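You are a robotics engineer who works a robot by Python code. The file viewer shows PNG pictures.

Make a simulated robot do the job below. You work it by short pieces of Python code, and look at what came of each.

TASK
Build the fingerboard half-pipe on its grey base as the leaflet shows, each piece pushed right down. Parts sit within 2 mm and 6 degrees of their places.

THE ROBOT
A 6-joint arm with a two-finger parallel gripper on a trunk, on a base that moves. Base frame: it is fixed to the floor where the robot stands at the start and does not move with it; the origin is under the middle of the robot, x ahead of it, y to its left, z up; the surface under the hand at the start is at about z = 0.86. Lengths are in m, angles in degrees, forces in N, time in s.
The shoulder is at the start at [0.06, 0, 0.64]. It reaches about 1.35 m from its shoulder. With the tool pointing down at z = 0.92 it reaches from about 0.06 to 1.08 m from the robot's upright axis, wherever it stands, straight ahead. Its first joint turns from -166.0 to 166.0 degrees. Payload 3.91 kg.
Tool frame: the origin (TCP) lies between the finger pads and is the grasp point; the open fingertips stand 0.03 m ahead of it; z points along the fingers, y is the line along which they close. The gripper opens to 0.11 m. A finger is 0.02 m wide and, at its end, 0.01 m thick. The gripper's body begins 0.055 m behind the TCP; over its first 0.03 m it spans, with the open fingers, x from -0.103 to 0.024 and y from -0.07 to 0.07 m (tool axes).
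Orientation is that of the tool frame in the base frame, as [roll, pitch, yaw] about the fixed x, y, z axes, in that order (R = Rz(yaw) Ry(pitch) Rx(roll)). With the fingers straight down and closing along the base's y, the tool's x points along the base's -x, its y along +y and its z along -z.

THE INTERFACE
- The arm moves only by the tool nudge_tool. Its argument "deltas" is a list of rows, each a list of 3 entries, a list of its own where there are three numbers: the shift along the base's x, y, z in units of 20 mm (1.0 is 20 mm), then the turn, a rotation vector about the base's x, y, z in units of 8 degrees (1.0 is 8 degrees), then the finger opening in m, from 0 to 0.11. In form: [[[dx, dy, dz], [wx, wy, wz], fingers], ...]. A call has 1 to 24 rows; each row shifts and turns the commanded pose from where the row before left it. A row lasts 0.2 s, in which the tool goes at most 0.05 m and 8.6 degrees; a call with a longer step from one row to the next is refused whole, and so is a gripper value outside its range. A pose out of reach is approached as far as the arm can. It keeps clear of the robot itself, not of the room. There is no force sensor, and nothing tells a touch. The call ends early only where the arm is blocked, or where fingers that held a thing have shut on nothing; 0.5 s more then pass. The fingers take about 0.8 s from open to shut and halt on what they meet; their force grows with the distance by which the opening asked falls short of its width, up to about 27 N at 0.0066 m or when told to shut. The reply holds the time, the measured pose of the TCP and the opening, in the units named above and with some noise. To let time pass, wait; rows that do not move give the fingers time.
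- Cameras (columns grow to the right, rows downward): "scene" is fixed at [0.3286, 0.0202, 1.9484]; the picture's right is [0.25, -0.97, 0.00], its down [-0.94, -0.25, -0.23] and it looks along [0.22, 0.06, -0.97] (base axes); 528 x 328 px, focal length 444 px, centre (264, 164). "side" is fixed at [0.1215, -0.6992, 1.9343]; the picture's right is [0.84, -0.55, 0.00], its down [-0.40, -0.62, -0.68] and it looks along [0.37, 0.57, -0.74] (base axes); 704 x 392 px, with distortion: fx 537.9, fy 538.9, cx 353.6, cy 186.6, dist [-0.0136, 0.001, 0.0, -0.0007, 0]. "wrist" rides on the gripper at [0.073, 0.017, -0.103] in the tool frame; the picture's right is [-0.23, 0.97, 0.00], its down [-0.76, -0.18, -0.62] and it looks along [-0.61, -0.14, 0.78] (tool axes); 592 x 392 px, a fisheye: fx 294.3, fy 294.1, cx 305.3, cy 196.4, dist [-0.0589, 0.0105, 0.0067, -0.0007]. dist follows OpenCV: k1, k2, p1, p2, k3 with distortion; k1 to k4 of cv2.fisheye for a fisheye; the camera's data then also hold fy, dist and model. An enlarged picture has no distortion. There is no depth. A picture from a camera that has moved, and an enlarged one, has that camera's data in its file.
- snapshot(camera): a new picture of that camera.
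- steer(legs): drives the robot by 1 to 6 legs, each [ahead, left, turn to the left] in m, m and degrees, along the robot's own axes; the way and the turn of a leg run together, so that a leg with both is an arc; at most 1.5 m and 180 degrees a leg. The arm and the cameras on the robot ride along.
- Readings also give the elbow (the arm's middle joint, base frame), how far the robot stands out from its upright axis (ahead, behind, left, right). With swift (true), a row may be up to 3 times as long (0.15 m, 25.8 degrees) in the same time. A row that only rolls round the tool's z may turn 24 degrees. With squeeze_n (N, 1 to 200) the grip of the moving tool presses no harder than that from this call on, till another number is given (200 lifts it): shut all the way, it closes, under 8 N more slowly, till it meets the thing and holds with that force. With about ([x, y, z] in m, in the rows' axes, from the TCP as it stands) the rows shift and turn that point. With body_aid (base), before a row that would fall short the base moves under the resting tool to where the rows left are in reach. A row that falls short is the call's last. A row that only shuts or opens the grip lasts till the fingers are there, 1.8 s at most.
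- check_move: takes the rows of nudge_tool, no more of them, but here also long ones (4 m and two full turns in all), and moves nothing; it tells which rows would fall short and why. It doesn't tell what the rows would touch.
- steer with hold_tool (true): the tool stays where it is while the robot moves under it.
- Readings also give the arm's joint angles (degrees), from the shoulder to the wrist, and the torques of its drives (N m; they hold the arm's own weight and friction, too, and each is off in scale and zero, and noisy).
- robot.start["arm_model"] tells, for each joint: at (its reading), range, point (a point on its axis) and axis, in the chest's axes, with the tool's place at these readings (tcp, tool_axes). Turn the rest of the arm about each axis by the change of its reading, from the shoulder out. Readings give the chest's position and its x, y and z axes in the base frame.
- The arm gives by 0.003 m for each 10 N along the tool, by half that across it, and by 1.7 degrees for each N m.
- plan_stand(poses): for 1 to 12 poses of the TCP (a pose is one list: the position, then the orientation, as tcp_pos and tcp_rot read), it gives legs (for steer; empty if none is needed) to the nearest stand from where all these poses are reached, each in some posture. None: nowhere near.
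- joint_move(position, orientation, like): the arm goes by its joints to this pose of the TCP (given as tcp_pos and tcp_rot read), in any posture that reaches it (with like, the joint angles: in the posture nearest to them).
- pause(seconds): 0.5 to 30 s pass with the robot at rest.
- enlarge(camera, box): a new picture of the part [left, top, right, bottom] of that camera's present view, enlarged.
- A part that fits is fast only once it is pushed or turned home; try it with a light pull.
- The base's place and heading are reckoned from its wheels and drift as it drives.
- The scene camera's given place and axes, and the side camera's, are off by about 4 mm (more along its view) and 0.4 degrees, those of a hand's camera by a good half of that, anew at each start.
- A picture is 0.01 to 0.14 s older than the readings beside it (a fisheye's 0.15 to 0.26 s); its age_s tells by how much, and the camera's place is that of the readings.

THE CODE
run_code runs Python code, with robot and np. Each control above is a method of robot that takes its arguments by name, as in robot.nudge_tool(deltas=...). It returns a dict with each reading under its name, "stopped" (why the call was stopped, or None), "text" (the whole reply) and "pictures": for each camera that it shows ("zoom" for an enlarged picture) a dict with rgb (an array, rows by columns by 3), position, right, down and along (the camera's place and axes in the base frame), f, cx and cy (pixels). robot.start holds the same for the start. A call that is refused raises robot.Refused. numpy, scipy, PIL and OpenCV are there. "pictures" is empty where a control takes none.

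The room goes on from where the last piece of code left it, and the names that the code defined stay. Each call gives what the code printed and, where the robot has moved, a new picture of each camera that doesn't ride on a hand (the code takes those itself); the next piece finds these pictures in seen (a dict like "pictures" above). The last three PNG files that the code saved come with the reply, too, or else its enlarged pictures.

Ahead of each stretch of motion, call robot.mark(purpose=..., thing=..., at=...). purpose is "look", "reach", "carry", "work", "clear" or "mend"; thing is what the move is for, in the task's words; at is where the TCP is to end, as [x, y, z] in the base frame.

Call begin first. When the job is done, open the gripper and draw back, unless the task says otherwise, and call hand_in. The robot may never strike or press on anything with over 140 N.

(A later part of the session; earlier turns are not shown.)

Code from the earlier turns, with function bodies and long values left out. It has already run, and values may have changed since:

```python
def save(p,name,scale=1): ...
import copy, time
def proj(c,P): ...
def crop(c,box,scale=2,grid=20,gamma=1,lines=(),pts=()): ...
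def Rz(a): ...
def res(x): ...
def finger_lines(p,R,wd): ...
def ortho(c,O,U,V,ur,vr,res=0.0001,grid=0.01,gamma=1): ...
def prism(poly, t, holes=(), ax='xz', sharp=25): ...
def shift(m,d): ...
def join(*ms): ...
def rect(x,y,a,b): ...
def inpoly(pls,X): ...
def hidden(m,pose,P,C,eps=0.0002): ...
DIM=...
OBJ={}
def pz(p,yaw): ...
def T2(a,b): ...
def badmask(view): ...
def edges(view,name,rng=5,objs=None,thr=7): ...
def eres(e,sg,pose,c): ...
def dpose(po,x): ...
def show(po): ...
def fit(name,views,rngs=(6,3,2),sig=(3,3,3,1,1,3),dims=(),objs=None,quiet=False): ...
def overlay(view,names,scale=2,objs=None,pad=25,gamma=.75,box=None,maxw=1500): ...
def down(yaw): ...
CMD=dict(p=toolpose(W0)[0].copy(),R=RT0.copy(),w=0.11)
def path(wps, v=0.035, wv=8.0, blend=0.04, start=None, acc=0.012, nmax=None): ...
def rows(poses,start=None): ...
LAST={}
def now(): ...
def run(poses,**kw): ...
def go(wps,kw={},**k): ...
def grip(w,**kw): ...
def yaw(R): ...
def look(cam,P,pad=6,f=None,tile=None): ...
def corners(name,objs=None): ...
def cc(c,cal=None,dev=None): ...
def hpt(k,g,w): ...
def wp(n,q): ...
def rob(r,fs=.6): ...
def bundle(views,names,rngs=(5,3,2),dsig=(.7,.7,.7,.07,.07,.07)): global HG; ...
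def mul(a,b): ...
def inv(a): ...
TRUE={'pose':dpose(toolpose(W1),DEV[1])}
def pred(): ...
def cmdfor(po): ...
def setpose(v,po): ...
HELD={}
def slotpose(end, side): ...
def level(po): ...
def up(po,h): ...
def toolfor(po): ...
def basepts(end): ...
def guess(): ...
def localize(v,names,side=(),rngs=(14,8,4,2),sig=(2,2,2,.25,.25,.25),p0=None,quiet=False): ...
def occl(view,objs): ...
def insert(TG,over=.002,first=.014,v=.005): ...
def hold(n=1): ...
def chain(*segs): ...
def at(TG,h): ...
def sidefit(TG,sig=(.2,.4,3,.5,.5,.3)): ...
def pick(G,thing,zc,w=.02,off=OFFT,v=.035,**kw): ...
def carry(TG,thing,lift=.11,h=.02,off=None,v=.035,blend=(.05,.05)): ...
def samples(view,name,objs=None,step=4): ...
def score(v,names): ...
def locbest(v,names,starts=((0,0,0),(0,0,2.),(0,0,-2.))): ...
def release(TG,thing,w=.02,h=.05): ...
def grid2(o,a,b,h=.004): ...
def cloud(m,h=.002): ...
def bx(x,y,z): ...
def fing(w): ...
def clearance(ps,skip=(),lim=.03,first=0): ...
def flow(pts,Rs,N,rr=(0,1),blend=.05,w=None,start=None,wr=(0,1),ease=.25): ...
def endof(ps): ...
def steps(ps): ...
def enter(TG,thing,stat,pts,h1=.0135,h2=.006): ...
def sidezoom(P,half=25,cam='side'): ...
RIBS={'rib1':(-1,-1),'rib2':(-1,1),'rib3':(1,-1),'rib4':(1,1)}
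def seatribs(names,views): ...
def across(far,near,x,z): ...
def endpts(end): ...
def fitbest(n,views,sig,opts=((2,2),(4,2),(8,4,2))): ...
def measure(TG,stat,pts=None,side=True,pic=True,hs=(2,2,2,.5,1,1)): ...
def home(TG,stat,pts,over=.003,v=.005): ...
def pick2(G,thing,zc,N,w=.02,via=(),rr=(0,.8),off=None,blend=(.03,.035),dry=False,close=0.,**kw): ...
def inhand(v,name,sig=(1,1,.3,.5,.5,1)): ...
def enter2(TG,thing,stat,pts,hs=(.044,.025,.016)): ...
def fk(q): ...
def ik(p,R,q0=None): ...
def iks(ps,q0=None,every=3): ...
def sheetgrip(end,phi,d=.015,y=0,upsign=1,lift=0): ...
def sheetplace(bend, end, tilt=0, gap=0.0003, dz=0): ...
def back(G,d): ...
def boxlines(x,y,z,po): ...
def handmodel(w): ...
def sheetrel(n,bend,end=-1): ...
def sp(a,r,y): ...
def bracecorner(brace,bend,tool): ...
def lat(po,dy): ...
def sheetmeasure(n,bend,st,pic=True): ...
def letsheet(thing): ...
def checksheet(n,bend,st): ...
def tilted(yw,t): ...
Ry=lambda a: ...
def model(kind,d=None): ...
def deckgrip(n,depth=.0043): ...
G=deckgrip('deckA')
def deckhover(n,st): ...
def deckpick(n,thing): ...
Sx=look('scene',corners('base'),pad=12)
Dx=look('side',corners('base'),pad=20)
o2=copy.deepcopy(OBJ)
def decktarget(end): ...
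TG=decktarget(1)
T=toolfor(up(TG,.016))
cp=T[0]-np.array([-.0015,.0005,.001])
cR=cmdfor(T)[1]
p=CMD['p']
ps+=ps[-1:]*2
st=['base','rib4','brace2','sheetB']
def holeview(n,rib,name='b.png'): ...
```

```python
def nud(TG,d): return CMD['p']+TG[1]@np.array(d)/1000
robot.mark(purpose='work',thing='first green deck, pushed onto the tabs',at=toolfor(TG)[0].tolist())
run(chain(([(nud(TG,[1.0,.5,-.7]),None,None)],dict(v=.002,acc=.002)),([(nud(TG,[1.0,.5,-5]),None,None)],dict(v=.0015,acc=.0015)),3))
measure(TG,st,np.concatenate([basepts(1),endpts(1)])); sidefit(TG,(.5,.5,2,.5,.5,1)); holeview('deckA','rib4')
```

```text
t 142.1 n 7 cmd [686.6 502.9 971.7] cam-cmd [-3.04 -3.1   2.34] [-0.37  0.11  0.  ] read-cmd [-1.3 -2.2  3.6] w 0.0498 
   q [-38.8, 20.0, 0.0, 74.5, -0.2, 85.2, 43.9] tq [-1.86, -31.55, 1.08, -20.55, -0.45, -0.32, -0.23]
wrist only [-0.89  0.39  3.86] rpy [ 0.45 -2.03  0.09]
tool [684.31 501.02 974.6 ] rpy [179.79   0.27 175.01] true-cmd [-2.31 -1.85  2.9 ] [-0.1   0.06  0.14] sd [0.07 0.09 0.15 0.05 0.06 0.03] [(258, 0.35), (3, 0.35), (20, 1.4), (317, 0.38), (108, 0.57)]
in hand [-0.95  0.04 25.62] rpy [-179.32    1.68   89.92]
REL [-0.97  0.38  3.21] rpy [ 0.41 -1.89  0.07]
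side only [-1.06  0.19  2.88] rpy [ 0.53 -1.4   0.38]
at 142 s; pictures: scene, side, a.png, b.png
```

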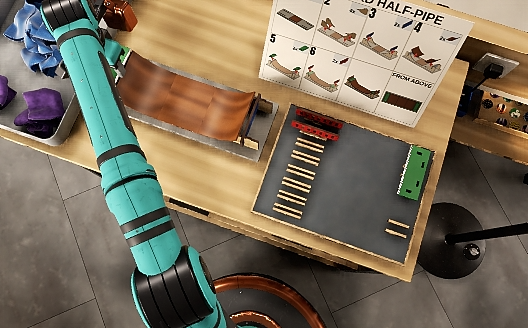

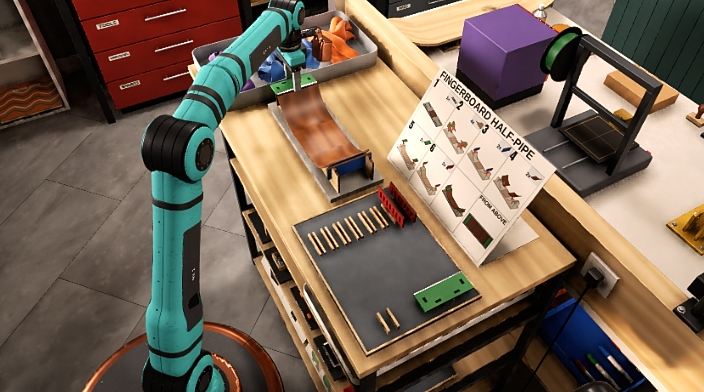

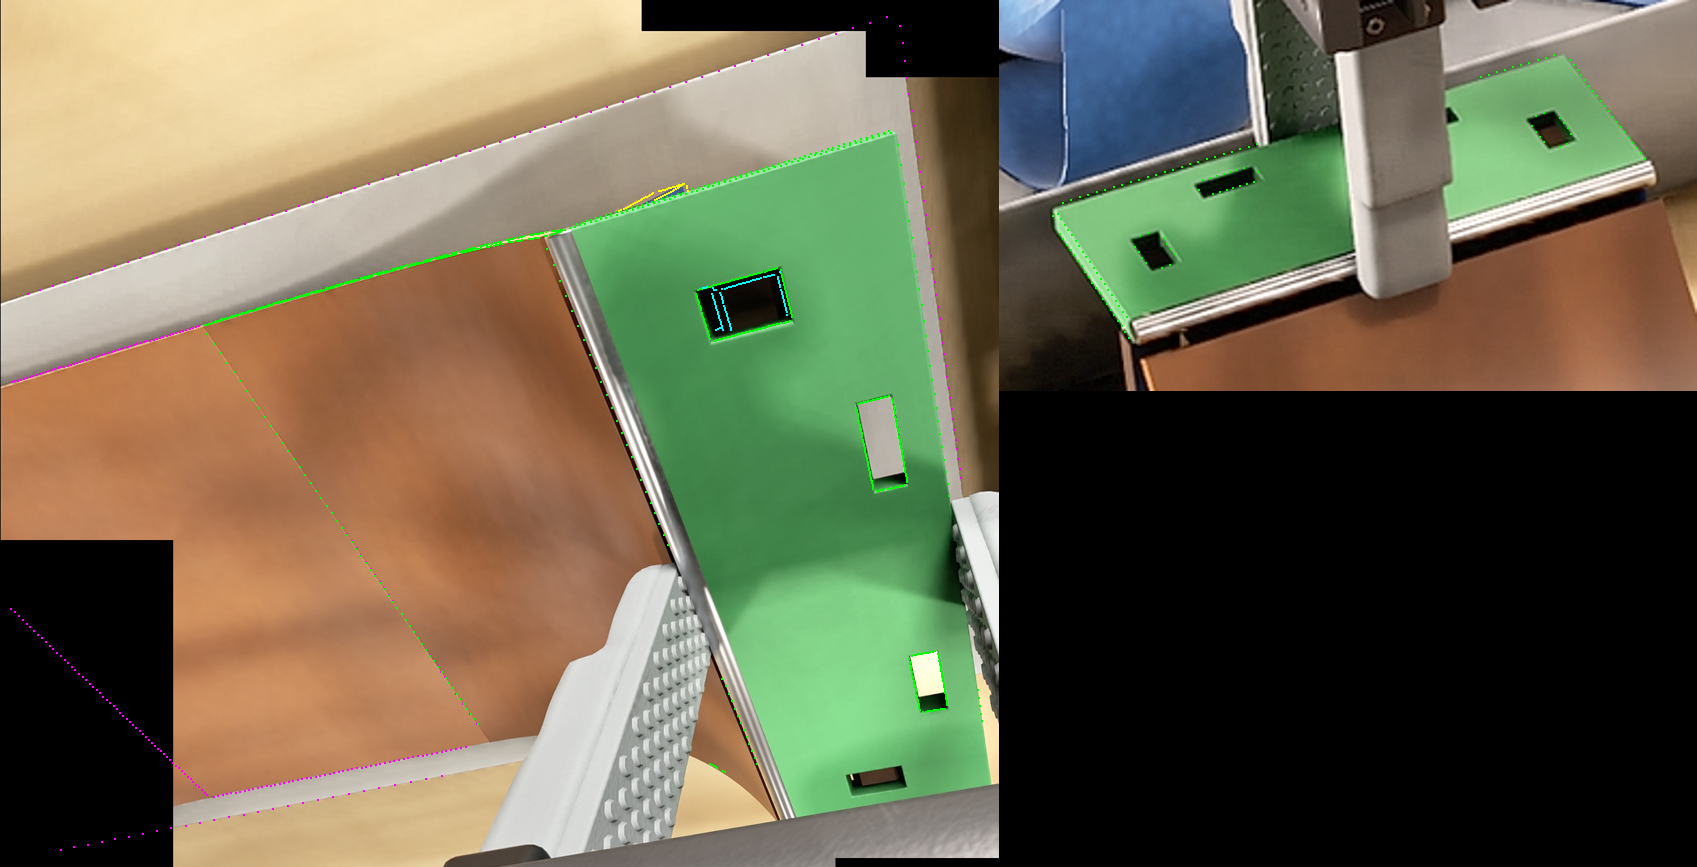

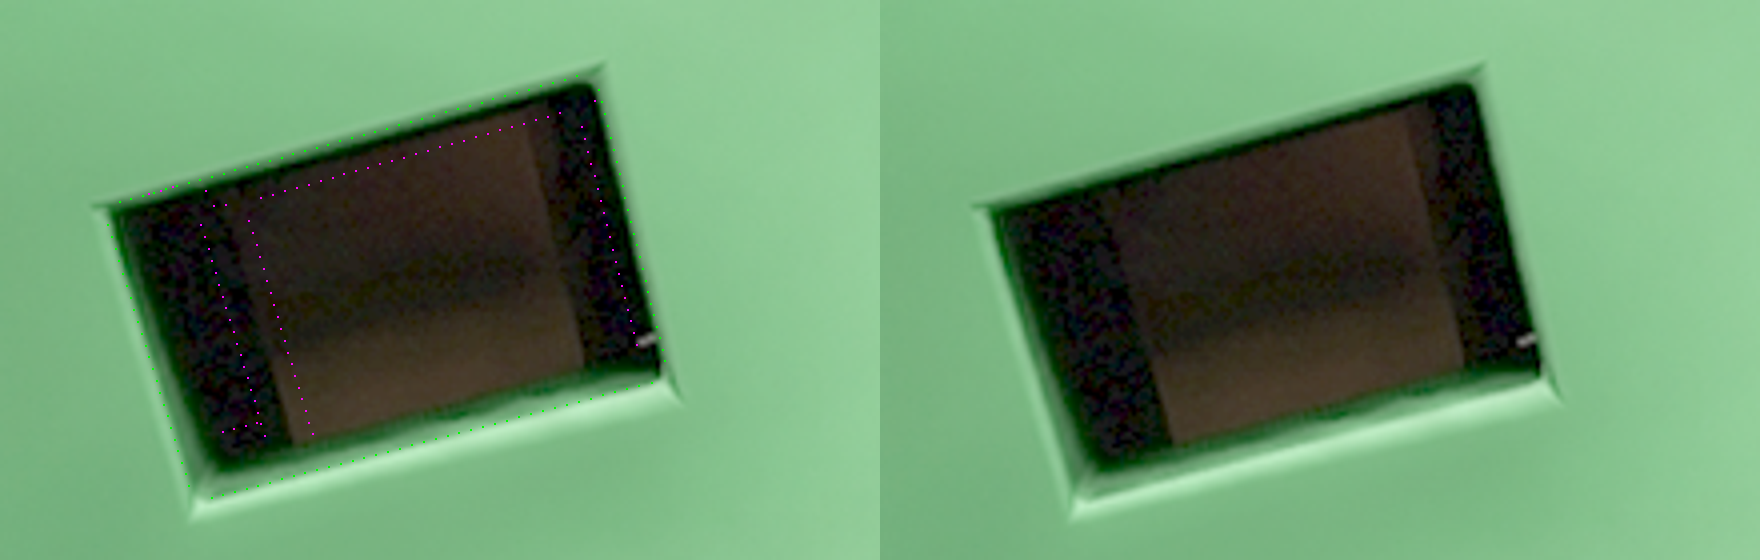

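```python
run(chain(([(nud(TG,[0,0,-3.8]),None,None)],dict(v=.002,acc=.002)),1))
def letdeck(n,thing,st,end):
    robot.mark(purpose='clear',thing=thing,at=(CMD['p']+[0,0,.025]).tolist())
    HELD.clear(); OBJ[n][1]=TG
    run(chain(.066,([(CMD['p']+[0,0,.025],None,None)],dict(v=.012,acc=.008)),2))
    W=look('wrist',np.concatenate([basepts(end),endpts(end),corners(n)])); locbest(W,st); localize(W,st,p0=TRUE['pose'],rngs=(2,))
    Dx=look('side',corners(n),pad=12); Dx['hand']=W['hand']; LAST.update(W=W,D=[Dx])
    fit(n,[W,Dx],rngs=(5,3,2),sig=(1,1,2,1,1,1)); print('REL',show(mul(inv(TG),OBJ[n][1])))
    save(crop(sidezoom(TG[0]+[-.02,0,-.01],30),[0,0,704,390],2,0,.6),'a.png')
letdeck('deckA','first green deck',['base','sheetB'],1); holeview('deckA','rib4')
```

```text
t 142.8 n 3 cmd [686.6 502.9 967.9] cam-cmd [-2.27 -3.23  4.89] [-0.46  0.09  0.1 ] read-cmd [-1.8 -2.2  4.8] w 0.0498 
   q [-38.8, 20.0, 0.0, 74.7, -0.3, 85.0, 43.8] tq [-0.58, -30.18, 1.63, -18.26, -0.75, -0.29, -0.15]
t 144.8 n 6 cmd [686.6 502.9 992.9] cam-cmd [-1.07 -2.58  2.35] [-0.09 -0.08  0.09] read-cmd [ 0.3 -3.2  3.3] w 0.0661 
   q [-38.6, 19.9, 0.0, 72.5, -0.1, 86.9, 43.7] tq [-0.84, -30.83, 0.74, -19.76, -0.35, -0.32, -0.25]
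tool [684.83 500.16 994.95] rpy [179.64   0.46 175.06] true-cmd [-1.79 -2.72  2.04] [ 0.03 -0.14  0.19] sd [0.12 0.07 0.14 0.04 0.07 0.03] [(267, 0.12), (410, 0.33)]
deckA [685.48 501.54 946.33] rpy [ 0.15  0.7  85.18] d [-0.38 -0.45  0.55 -0.69  0.21  0.16] sd [0.01 0.02 0.07 0.26 0.07 0.02] [(418, 0.43), (101, 0.25)]
REL [-0.49  0.34  0.55] rpy [0.15 0.7  0.16]
at 145 s; pictures: scene, side, a.png, b.png
```

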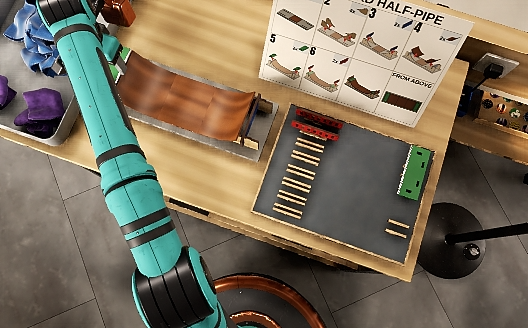

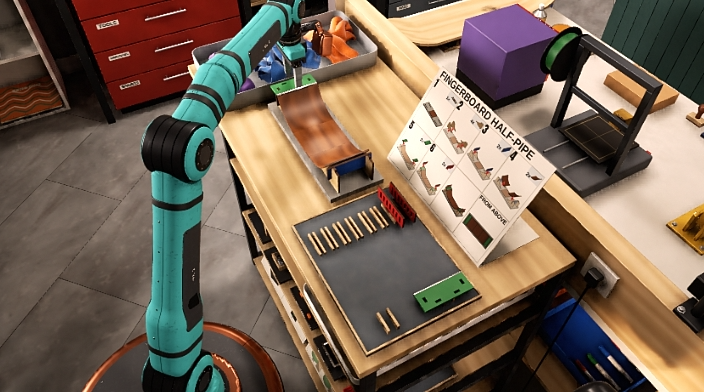

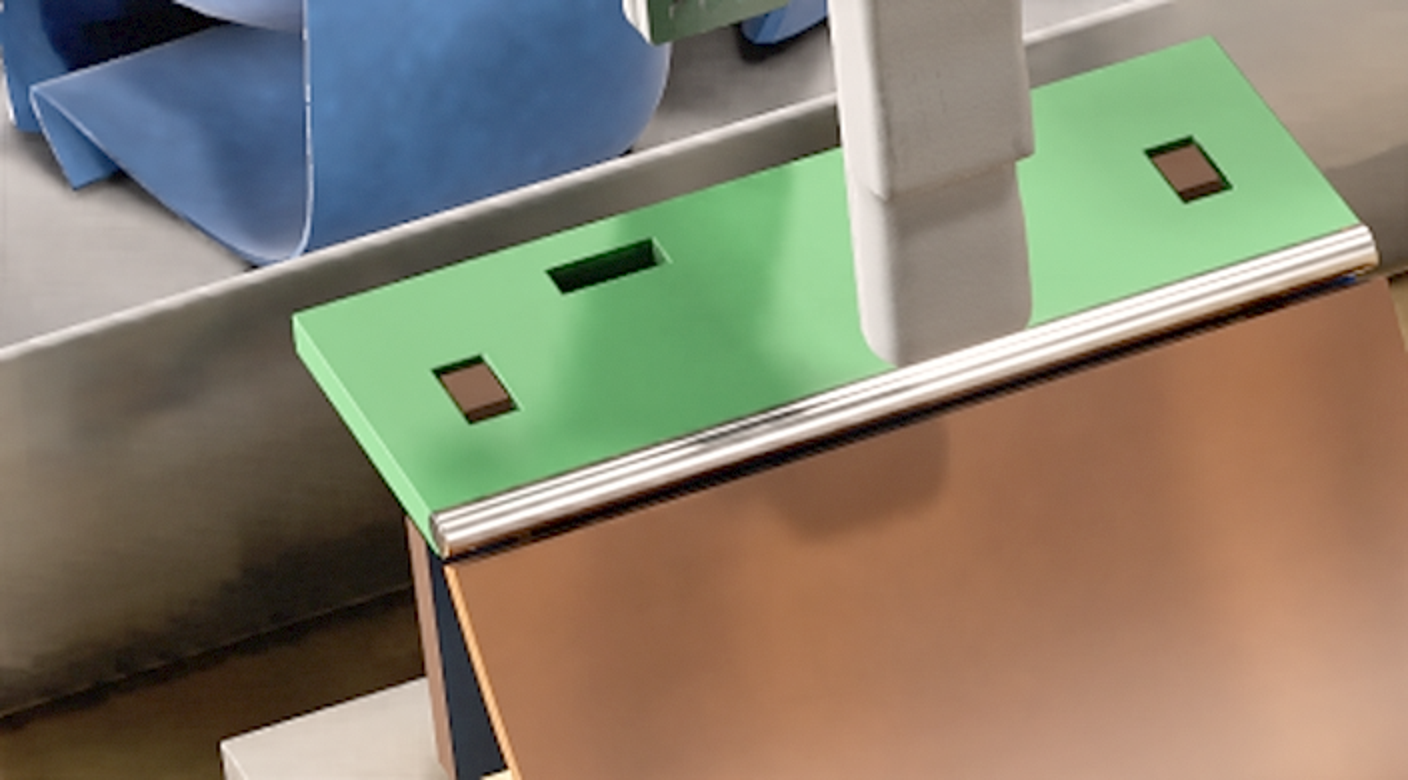

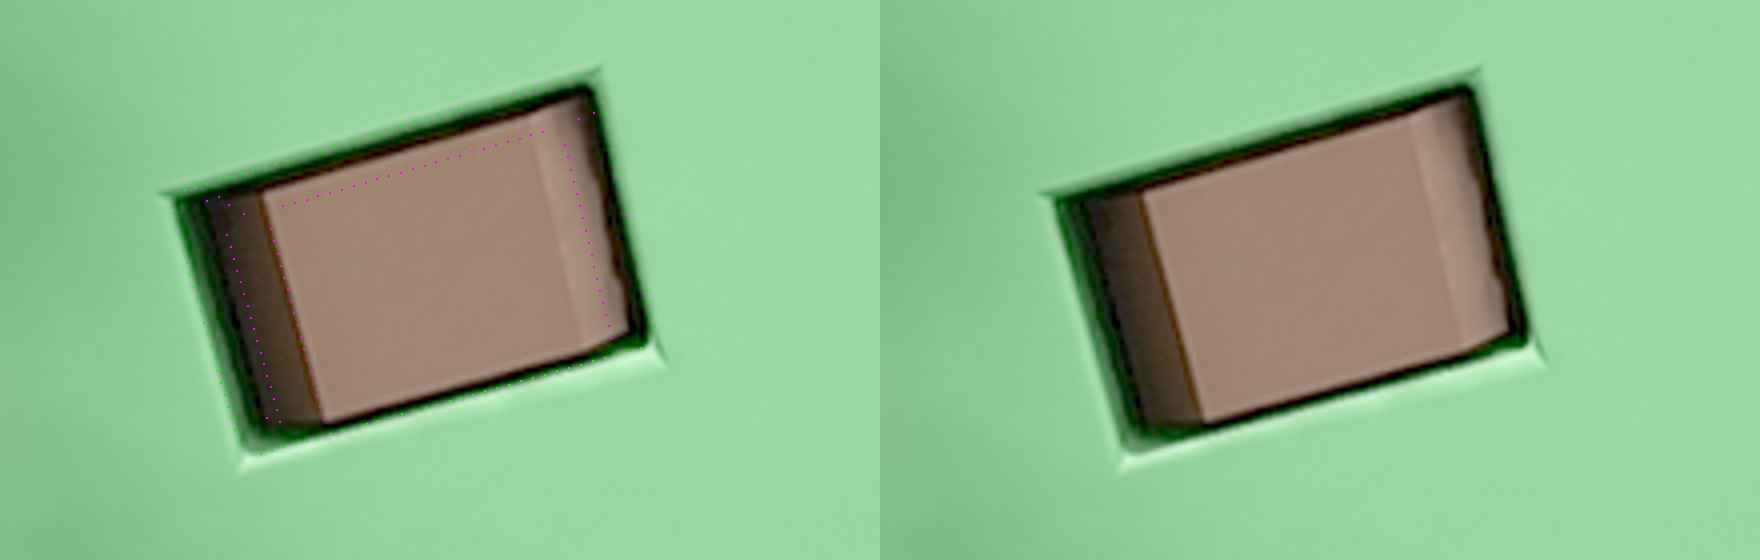

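```python
print(CMD)
for n in OBJ: print(n, OBJ[n][0], np.round(OBJ[n][1][0]*1000,1), round(yaw(OBJ[n][1][1]),2))
print(DIM)
```

```text
{'p': array([0.6866, 0.5029, 0.9929]), 'R': array([[-0.996 ,  0.0894,  0.0062],
       [ 0.0894,  0.996 ,  0.0049],
       [-0.0057,  0.0055, -1.    ]]), 'w': 0.066}
base base [669.6 315.6 875.7] 85.09
rib1 rib [705.8 151.  875.6] -95.08
rib2 rib [606.  159.6 875.6] -95.28
rib3 rib [733.  470.7 875.6] 85.29
rib4 rib [633.8 479.3 875.6] 85.31
brace1 brace [655.3 143.  939.3] 175.18
rail1 rail [678.7 -14.7 872.6] -94.57
brace2 brace [684.6 486.7 939.4] 175.1
rail2 rail [712.7 -17.4 872.4] -94.58
deckA deck [685.5 501.5 946.3] 85.18
deckB deck [ 640.  -272.9  886. ] -94.53
sheetA sheet [660.2 200.8 897.6] 85.24
sheetB sheet [679.6 430.  898.1] -95.0
{'base': {'su': np.float64(160.33190659200608), 'sl': np.float64(81.07312530909928), 'sw': np.float64(6.670474834893882), 'sv': np.float64(50.07476779692836), 'fl': np.float64(109.5387430360107), 'fw': np.float64(130.43604943996377), 'fh': np.float64(6.179976567913559), 'bl': np.float64(440.74758985837735), 'bw': np.float64(160.16777787478162)}, 'rib': {'t': 6.05, 'tip': np.float64(-84.03322023578428), 'th': np.float64(4.596707314187909), 'ct': 2.4, 'H': 64.4, 'n': 12.1, 'nw': 6.8, 'tb': 27.1, 'tw': 12, 'back': 50.1, 'tl': 80.1, 'td': 10, 'tt': 6}, 'brace': {'t': np.float64(6.112952661607662), 'L': np.float64(130.2586867372954), 'H': np.float64(39.809450836108645), 'nw': np.float64(6.966299797862375), 'nd': np.float64(19.68727671074608), 's': np.float64(50.0696700965387)}, 'rail': {'t': np.float64(5.091962088203919), 'L': np.float64(120.22435006156441), 'H': 40, 's': 25, 'tw': 14, 'td': 6, 'w0': 11.9, 'w1': 32.9, 'ww': np.float64(6.932965924909446), 'wp': np.float64(15.361075354132215)}, 'deck':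 {'t': 5.85, 'L': np.float64(130.03718354599874), 'f': -22.5, 'b': np.float64(25.504604179290872), 'hl': np.float64(12.968391598684459), 'hw': np.float64(7.08124745534877), 's': np.float64(50.08296546119348), 'ru': np.float64(15.956042768319444), 'rs': np.float64(25.032566127115366), 'rl': np.float64(14.94560456706671), 'rw': np.float64(5.8701740784314955)}, 'sheet': {'R': np.float64(120.3547108836847), 't': np.float64(4.044198071717669), 'W': np.float64(130.37174687440913), 'a': np.float64(29.98458617938183)}}
at 145 s; pictures: none, as the robot has not moved
```

```python
G=deckgrip('deckB'); print(show(G))
hov=G[0]+[0,0,.018]-np.array([-1.3,-3.3,1.6])/1000
ps=flow([np.array([.680,.47,1.025]),np.array([hov[0],hov[1]+.03,1.025]),hov+[0,0,.04],hov],[G[1]],26,w=.066,blend=.05)
print(steps(ps)); clearance(ps)
print(np.round([p[0] for p in ps],3))
```

```text
[ 640.   -272.86  911.79] rpy [-180.      0.    175.47]
max step 40 mm 0.0 deg
   ('fingers', 'deckA') [(0, 24)]
   ('fingers', 'deckB') [(24, 23), (25, 15)]
   ('fingers', 'tray') [(25, 29)]
[[ 0.685  0.497  0.998]
 [ 0.684  0.486  1.007]
 [ 0.681  0.468  1.016]
 [ 0.679  0.443  1.023]
 [ 0.677  0.41   1.025]
 [ 0.675  0.371  1.025]
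 [ 0.672  0.331  1.025]
 [ 0.67   0.29   1.025]
 [ 0.668  0.25   1.025]
 [ 0.666  0.21   1.025]
 [ 0.664  0.169  1.025]
 [ 0.661  0.129  1.025]
 [ 0.659  0.088  1.025]
 [ 0.657  0.048  1.025]
 [ 0.655  0.008  1.025]
 [ 0.653 -0.033  1.025]
 [ 0.65  -0.073  1.025]
 [ 0.648 -0.113  1.025]
 [ 0.646 -0.154  1.025]
 [ 0.644 -0.194  1.025]
 [ 0.642 -0.232  1.017]
 [ 0.641 -0.255  0.995]
 [ 0.641 -0.265  0.97 ]
 [ 0.641 -0.268  0.95 ]
 [ 0.641 -0.269  0.936]
 [ 0.641 -0.27   0.928]]
at 145 s; pictures: none, as the robot has not moved
```

```python
robot.mark(purpose='reach',thing='second green deck',at=G[0].tolist())
run(ps+[ps[-1]]*2)
TRUE.update(pose=(CMD['p']+np.array([-1.3,-3.3,1.6])/1000,CMD['R']),cmd=dict(CMD))
deckhover('deckB',['deckB'])
```

```text
t 152.1 n 28 cmd [ 641.3 -269.6  928.2] cam-cmd [-0.57 -4.06  1.88] [ 0.12 -0.25 -0.25] read-cmd [-1.6 -4.   3.3] w 0.0661 
   q [25.4, 4.7, 0.0, 99.3, 0.2, 75.6, -20.7] tq [-1.39, -20.86, 1.15, -20.67, -0.28, -0.37, -0.21]
tool [ 639.56 -273.57  928.71] rpy [179.96   0.34 175.42] true-cmd [-1.74 -4.01  0.52] [ 0.01 -0.34 -0.05] sd [0.1  0.18 0.14 0.23 0.13 0.05] [(432, 0.18)]
rel to grasp [  0.38  -0.74 -16.92] rpy [-0.04 -0.34  0.05]
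at 152 s; pictures: scene, side, a.png, b.png
```

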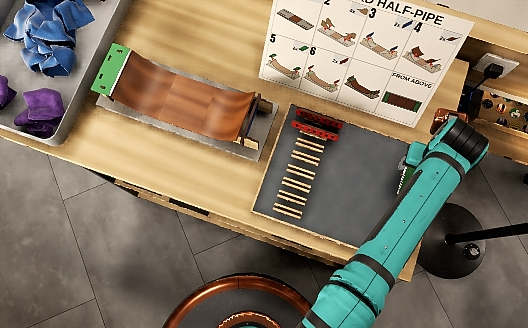

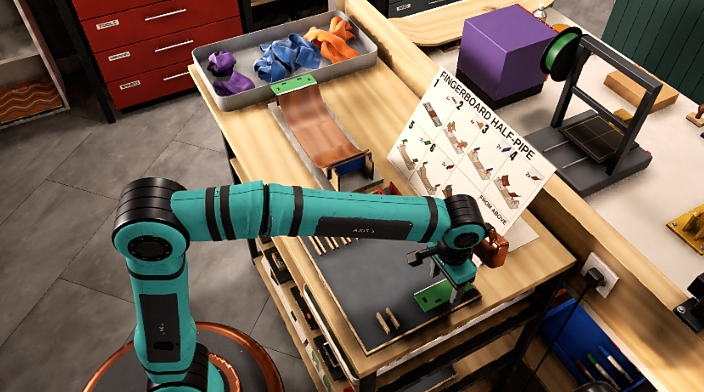

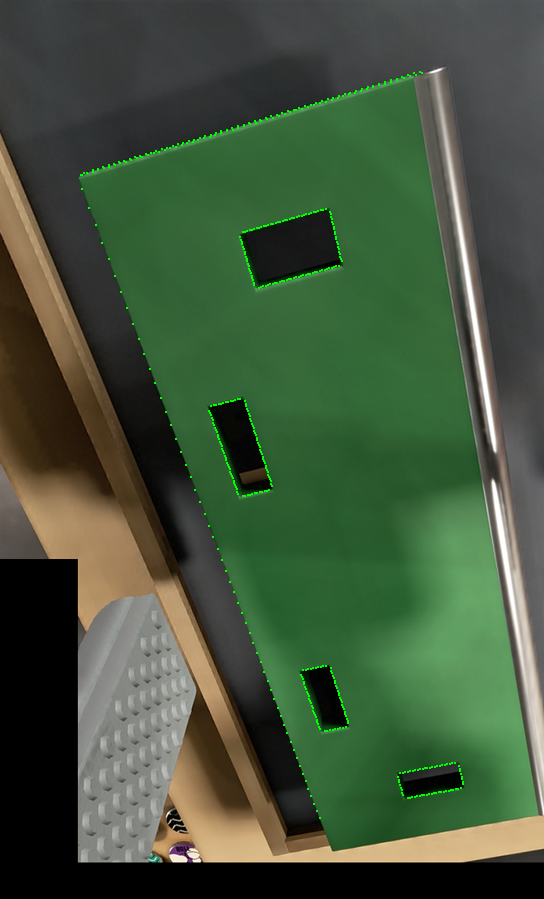

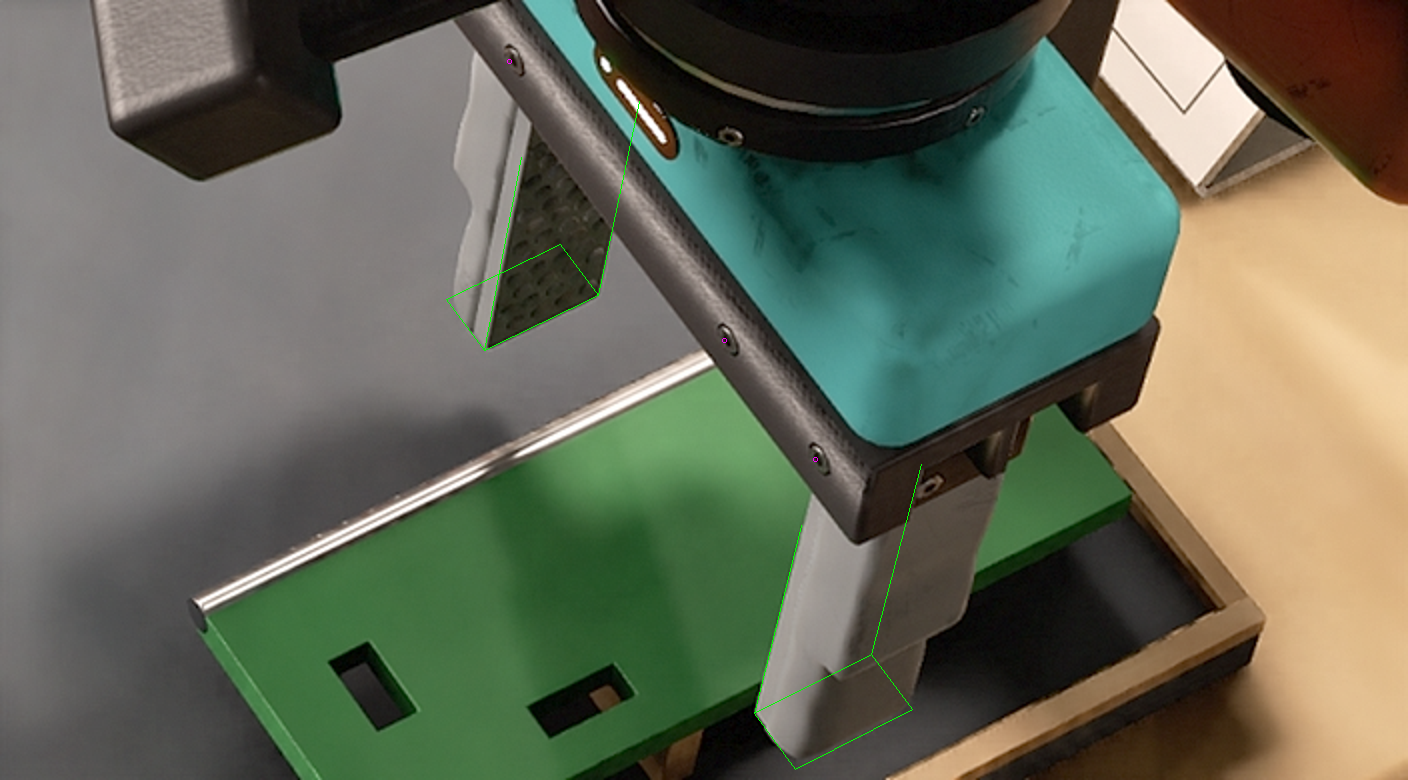

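```python
deckpick('deckB','second green deck')
TG=decktarget(-1); print('TG',show(TG))
T=toolfor(up(TG,.014)); print('T',show(T))
offR=np.array([-.7,-2,1.3])/1000
cR=cmdfor(T)[1]; cp=T[0]-offR
ps=flow([np.r_[CMD['p'][:2],1.015],np.r_[cp[:2],1.02],cp],[cR],20,blend=[.05,.03])
print(steps(ps)); clearance(ps)
print(np.round([p[0] for p in ps],3))
```

```text
t 153.8 n 5 cmd [ 641.7 -268.9  911. ] cam-cmd [-2.   -2.07  2.61] [ 0.22 -0.07 -0.19] read-cmd [-2.1 -2.3  3.4] w 0.0502 
   q [25.2, 5.1, 0.0, 100.6, 0.1, 74.5, -20.5] tq [-1.59, -20.51, 1.14, -20.05, -0.15, -0.55, -0.37]
tool [ 639.73 -273.07  911.56] rpy [-179.84   -0.15  175.77] true-cmd [-2.01 -4.21  0.59] [-0.14 -0.18  0.25] sd [0.07 0.11 0.16 0.23 0.14 0.05] [(389, 0.19)]
in hand [-0.32  0.3  25.57] rpy [-179.95   -0.3   -89.7 ]
TG [653.58 128.3  945.76] rpy [  0.     0.   -94.92]
T [653.27 128.16 985.33] rpy [-179.7    -0.05  175.38]
max step 32 mm 0.0 deg
   ('fingers', 'tray') [(0, 20)]
   ('fingers', 'table') [(0, 28)]
   ('held', 'tray') [(0, 20)]
   ('held', 'table') [(0, 26)]
   ('held', 'rib1') [(17, 27), (18, 14), (19, 7)]
   ('held', 'rib2') [(17, 27), (18, 14), (19, 7)]
   ('fingers', 'brace1') [(18, 22), (19, 15)]
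   ('fingers', 'sheetA') [(18, 20), (19, 13)]
   ('held', 'brace1') [(18, 20), (19, 13)]
   ('held', 'sheetA') [(18, 20), (19, 14)]
[[ 0.642 -0.269  0.918]
 [ 0.642 -0.269  0.931]
 [ 0.642 -0.269  0.951]
 [ 0.642 -0.268  0.976]
 [ 0.642 -0.255  1.004]
 [ 0.643 -0.226  1.015]
 [ 0.644 -0.194  1.016]
 [ 0.645 -0.163  1.016]
 [ 0.646 -0.131  1.017]
 [ 0.647 -0.1    1.017]
 [ 0.648 -0.068  1.018]
 [ 0.649 -0.037  1.018]
 [ 0.65  -0.005  1.018]
 [ 0.651  0.026  1.019]
 [ 0.652  0.058  1.019]
 [ 0.653  0.089  1.019]
 [ 0.653  0.115  1.017]
 [ 0.654  0.128  1.004]
 [ 0.654  0.13   0.991]
 [ 0.654  0.13   0.984]]
at 154 s; pictures: scene, side, a.png
```

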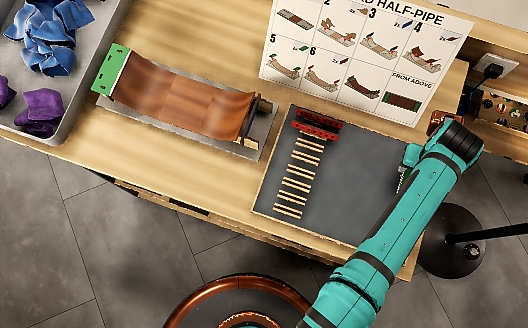

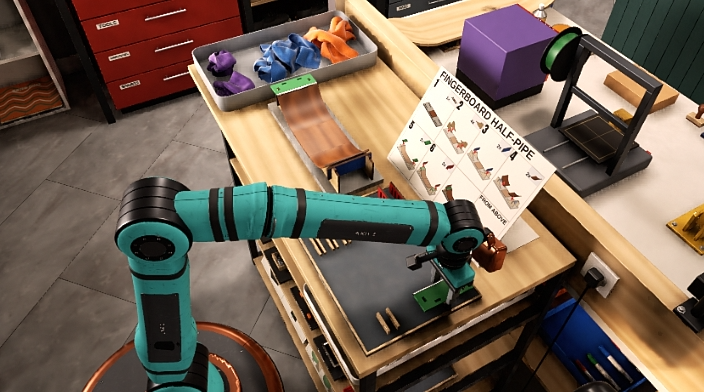

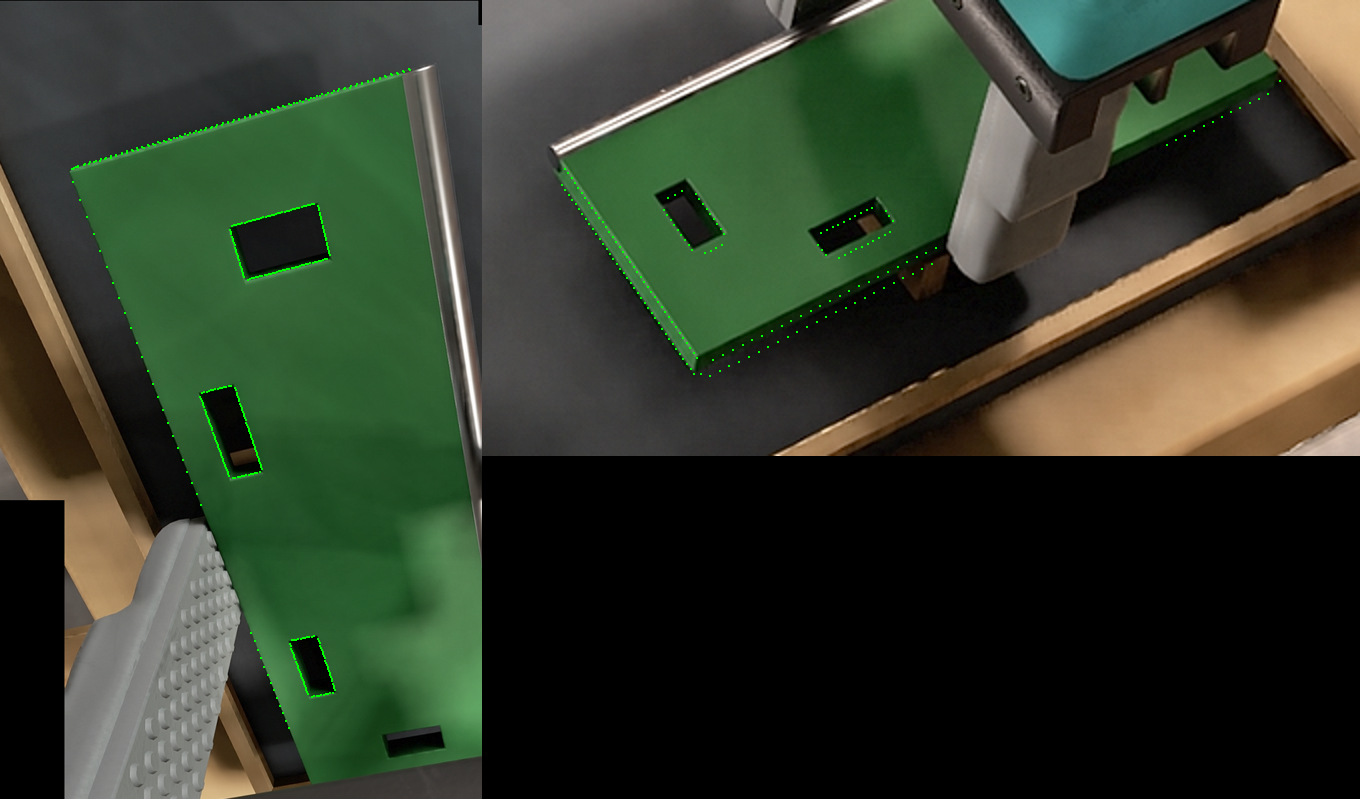

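```python
ps=flow([np.r_[CMD['p'][:2],1.005],np.r_[cp[:2],1.015],cp],[CMD['R']],19,blend=[.05,.03])
print(steps(ps)); clearance(ps)
robot.mark(purpose='carry',thing='second green deck',at=toolfor(TG)[0].tolist())
run(ps+[ps[-1]]*3)
TRUE.update(pose=(CMD['p']+offR,CMD['R']),cmd=dict(CMD))
st=['base','rib2','brace1','sheetA']; PT=np.concatenate([basepts(-1),endpts(-1)])
measure(TG,st,PT); sidefit(TG,(2,2,.3,.3,.3,1)); holeview('deckB','rib2')
```

```text
max step 32 mm 0.0 deg
   ('fingers', 'tray') [(0, 20)]
   ('fingers', 'table') [(0, 28)]
   ('held', 'tray') [(0, 20)]
   ('held', 'table') [(0, 27)]
   ('held', 'rib1') [(16, 27), (17, 14), (18, 7)]
   ('held', 'rib2') [(16, 27), (17, 14), (18, 7)]
   ('fingers', 'brace1') [(17, 22), (18, 15)]
   ('fingers', 'sheetA') [(17, 20), (18, 13)]
   ('held', 'brace1') [(17, 21), (18, 13)]
   ('held', 'sheetA') [(17, 20), (18, 14)]
t 159.0 n 22 cmd [654.  130.2 984. ] cam-cmd [-2.13 -4.99  2.64] [-0.2  -0.09 -0.23] read-cmd [-3.1 -3.5  3.7] w 0.0498 
   q [-12.1, 0.8, 0.0, 97.8, -0.2, 81.5, 16.8] tq [-1.07, -18.53, 1.95, -20.36, -0.48, -0.44, -0.18]
wrist only [ 1.94 -1.37 13.66] rpy [-0.6   0.72 -0.1 ]
tool [651.79 126.98 985.64] rpy [179.92  -0.41 175.35] true-cmd [-2.18 -3.18  1.61] [ 0.12  0.06 -0.16] sd [0.05 0.09 0.1  0.03 0.04 0.02] [(143, 0.28), (37, 0.1), (488, 0.23), (179, 0.32)]
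in hand [-0.37  0.15 25.56] rpy [179.91  -0.26 -89.63]
REL [ 1.28 -1.48 14.32] rpy [-0.5   0.34 -0.09]
side only [ 1.21 -1.65 14.32] rpy [-0.53  0.1   0.21]
at 159 s; pictures: scene, side, a.png, b.png
```

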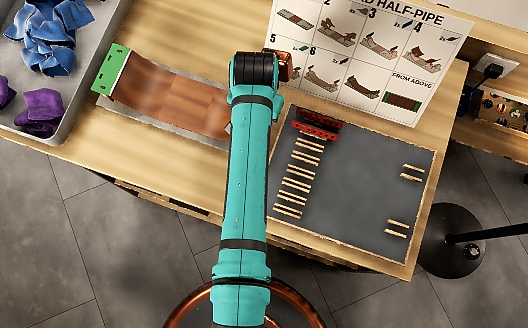

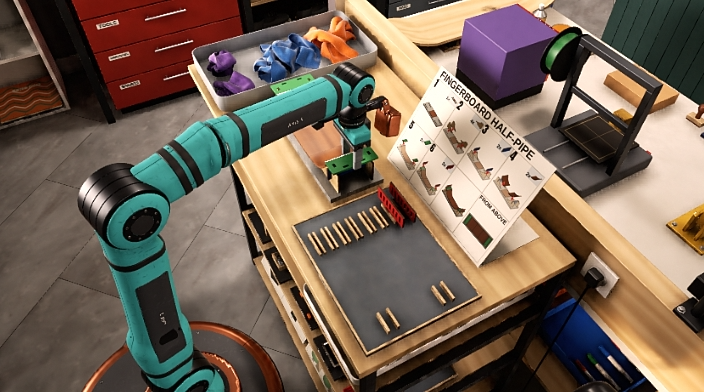

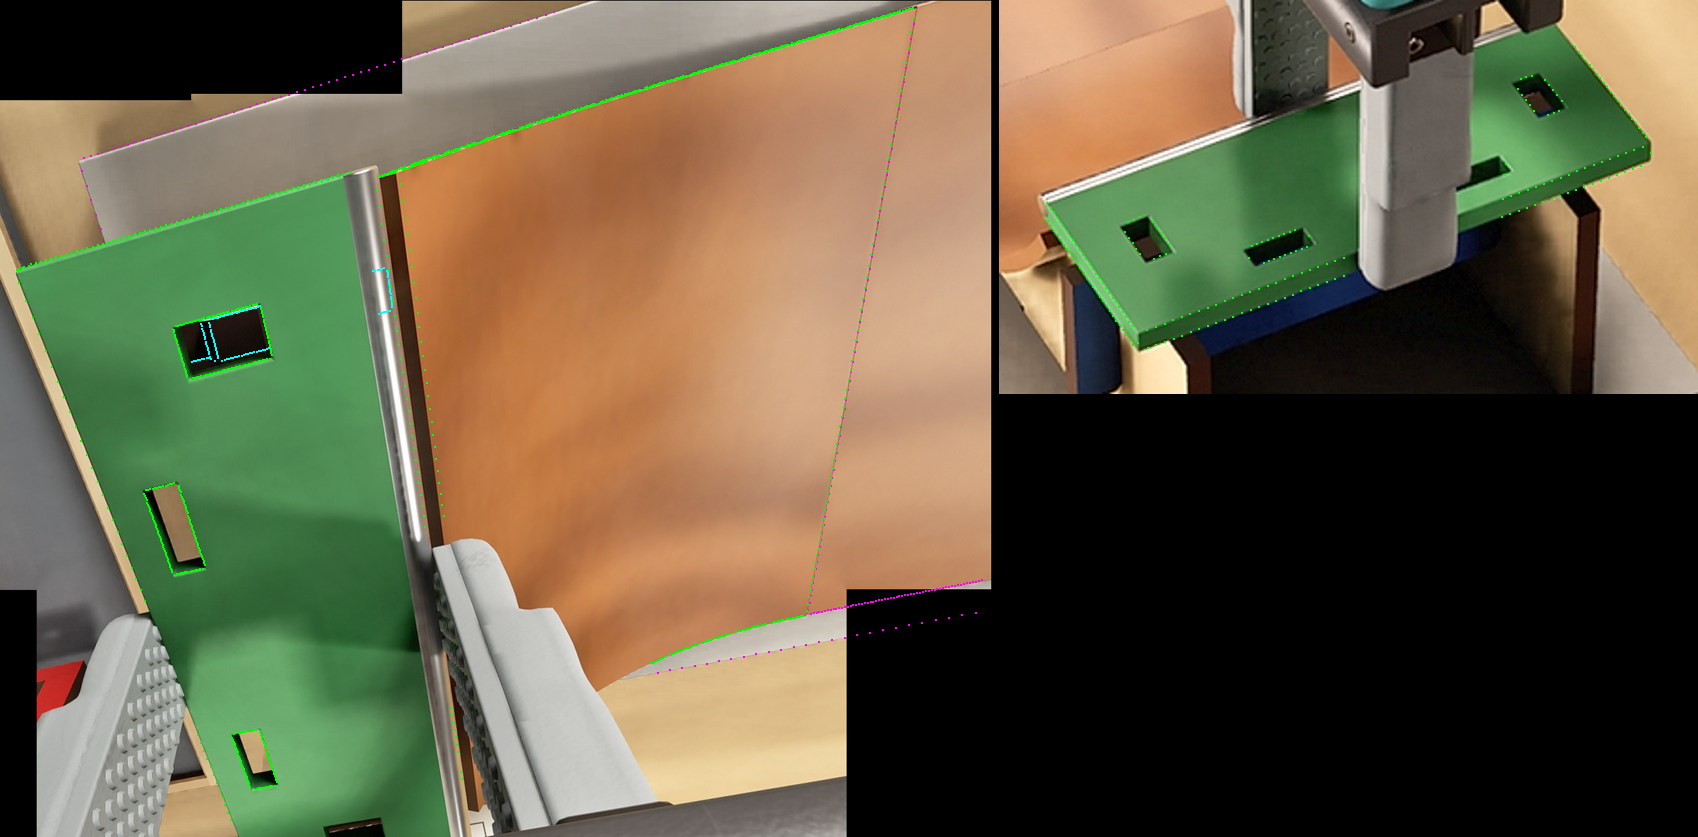

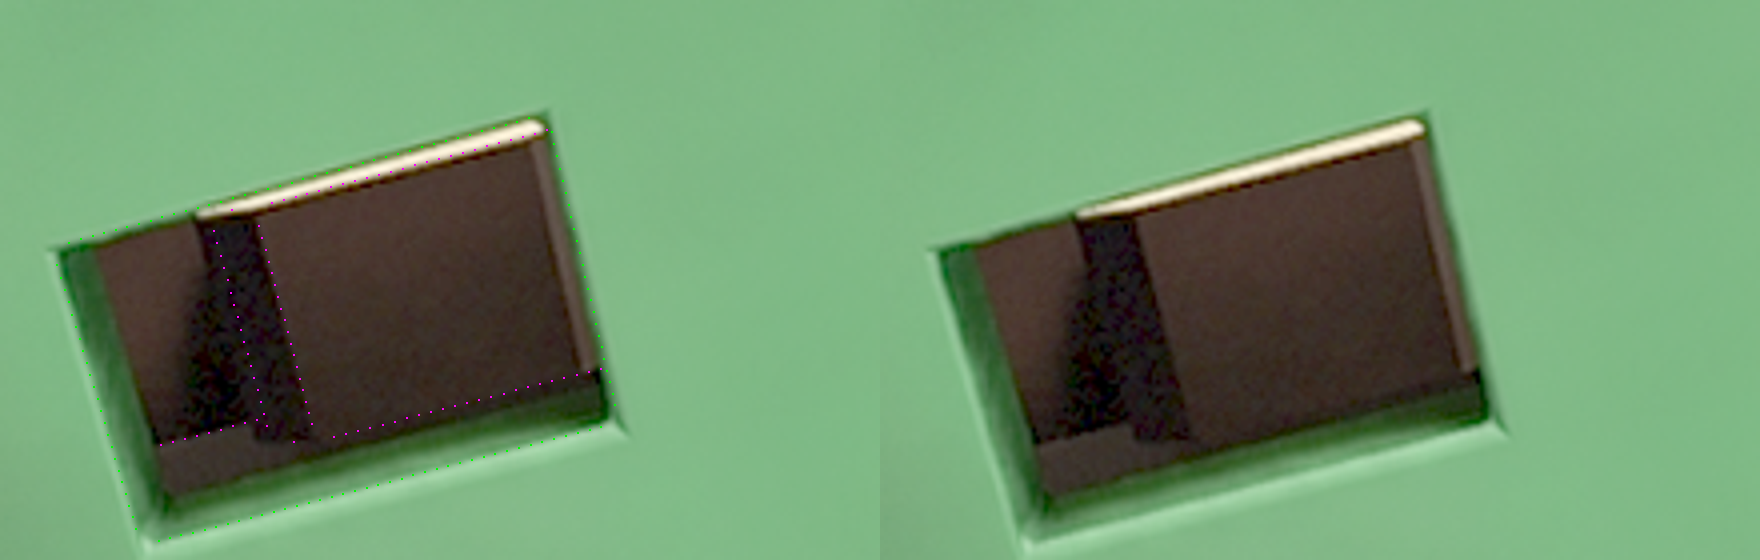

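```python
robot.mark(purpose='work',thing='second green deck',at=toolfor(TG)[0].tolist())
Rn=down(yaw(CMD['R'])+0.0)
dp=(Rn-CMD['R'])@HELD['rel'][0]; print(dp*1000, yaw(CMD['R']))
run(chain(([(nud(TG,[-1.28,1.5,-6.5])-dp,Rn,None)],dict(v=.004,acc=.004)),3))
measure(TG,st,PT); sidefit(TG,(2,2,.3,.3,.3,1)); holeview('deckB','rib2')
```

```text
[0.1513 0.0048 0.0018] 175.5151814870826
t 160.1 n 5 cmd [655.4 131.3 977.5] cam-cmd [-2.8  -3.26  3.43] [-0.11 -0.09 -0.33] read-cmd [-2.4 -2.8  4.7] w 0.0498 
   q [-12.3, 0.9, 0.0, 98.4, -0.2, 80.5, 17.0] tq [-1.05, -18.75, 0.8, -21.03, -0.35, -0.34, -0.28]
wrist only [-0.28 -0.3   8.95] rpy [ 0.17  0.64 -0.03]
tool [652.89 128.45 979.82] rpy [-179.91    0.05  175.31] true-cmd [-2.54 -2.85  2.29] [-0.09 -0.04 -0.2 ] sd [0.05 0.05 0.08 0.03 0.04 0.02] [(133, 0.29), (14, 0.19), (13, 0.2), (507, 0.2), (181, 0.26)]
in hand [-0.37  0.2  25.35] rpy [-179.88   -0.81  -89.72]
REL [-0.26 -0.31  8.7 ] rpy [ 0.17  0.72 -0.04]
side only [-0.19 -0.44  8.68] rpy [-0.1   0.44  0.23]
at 160 s; pictures: scene, side, a.png, b.png
```

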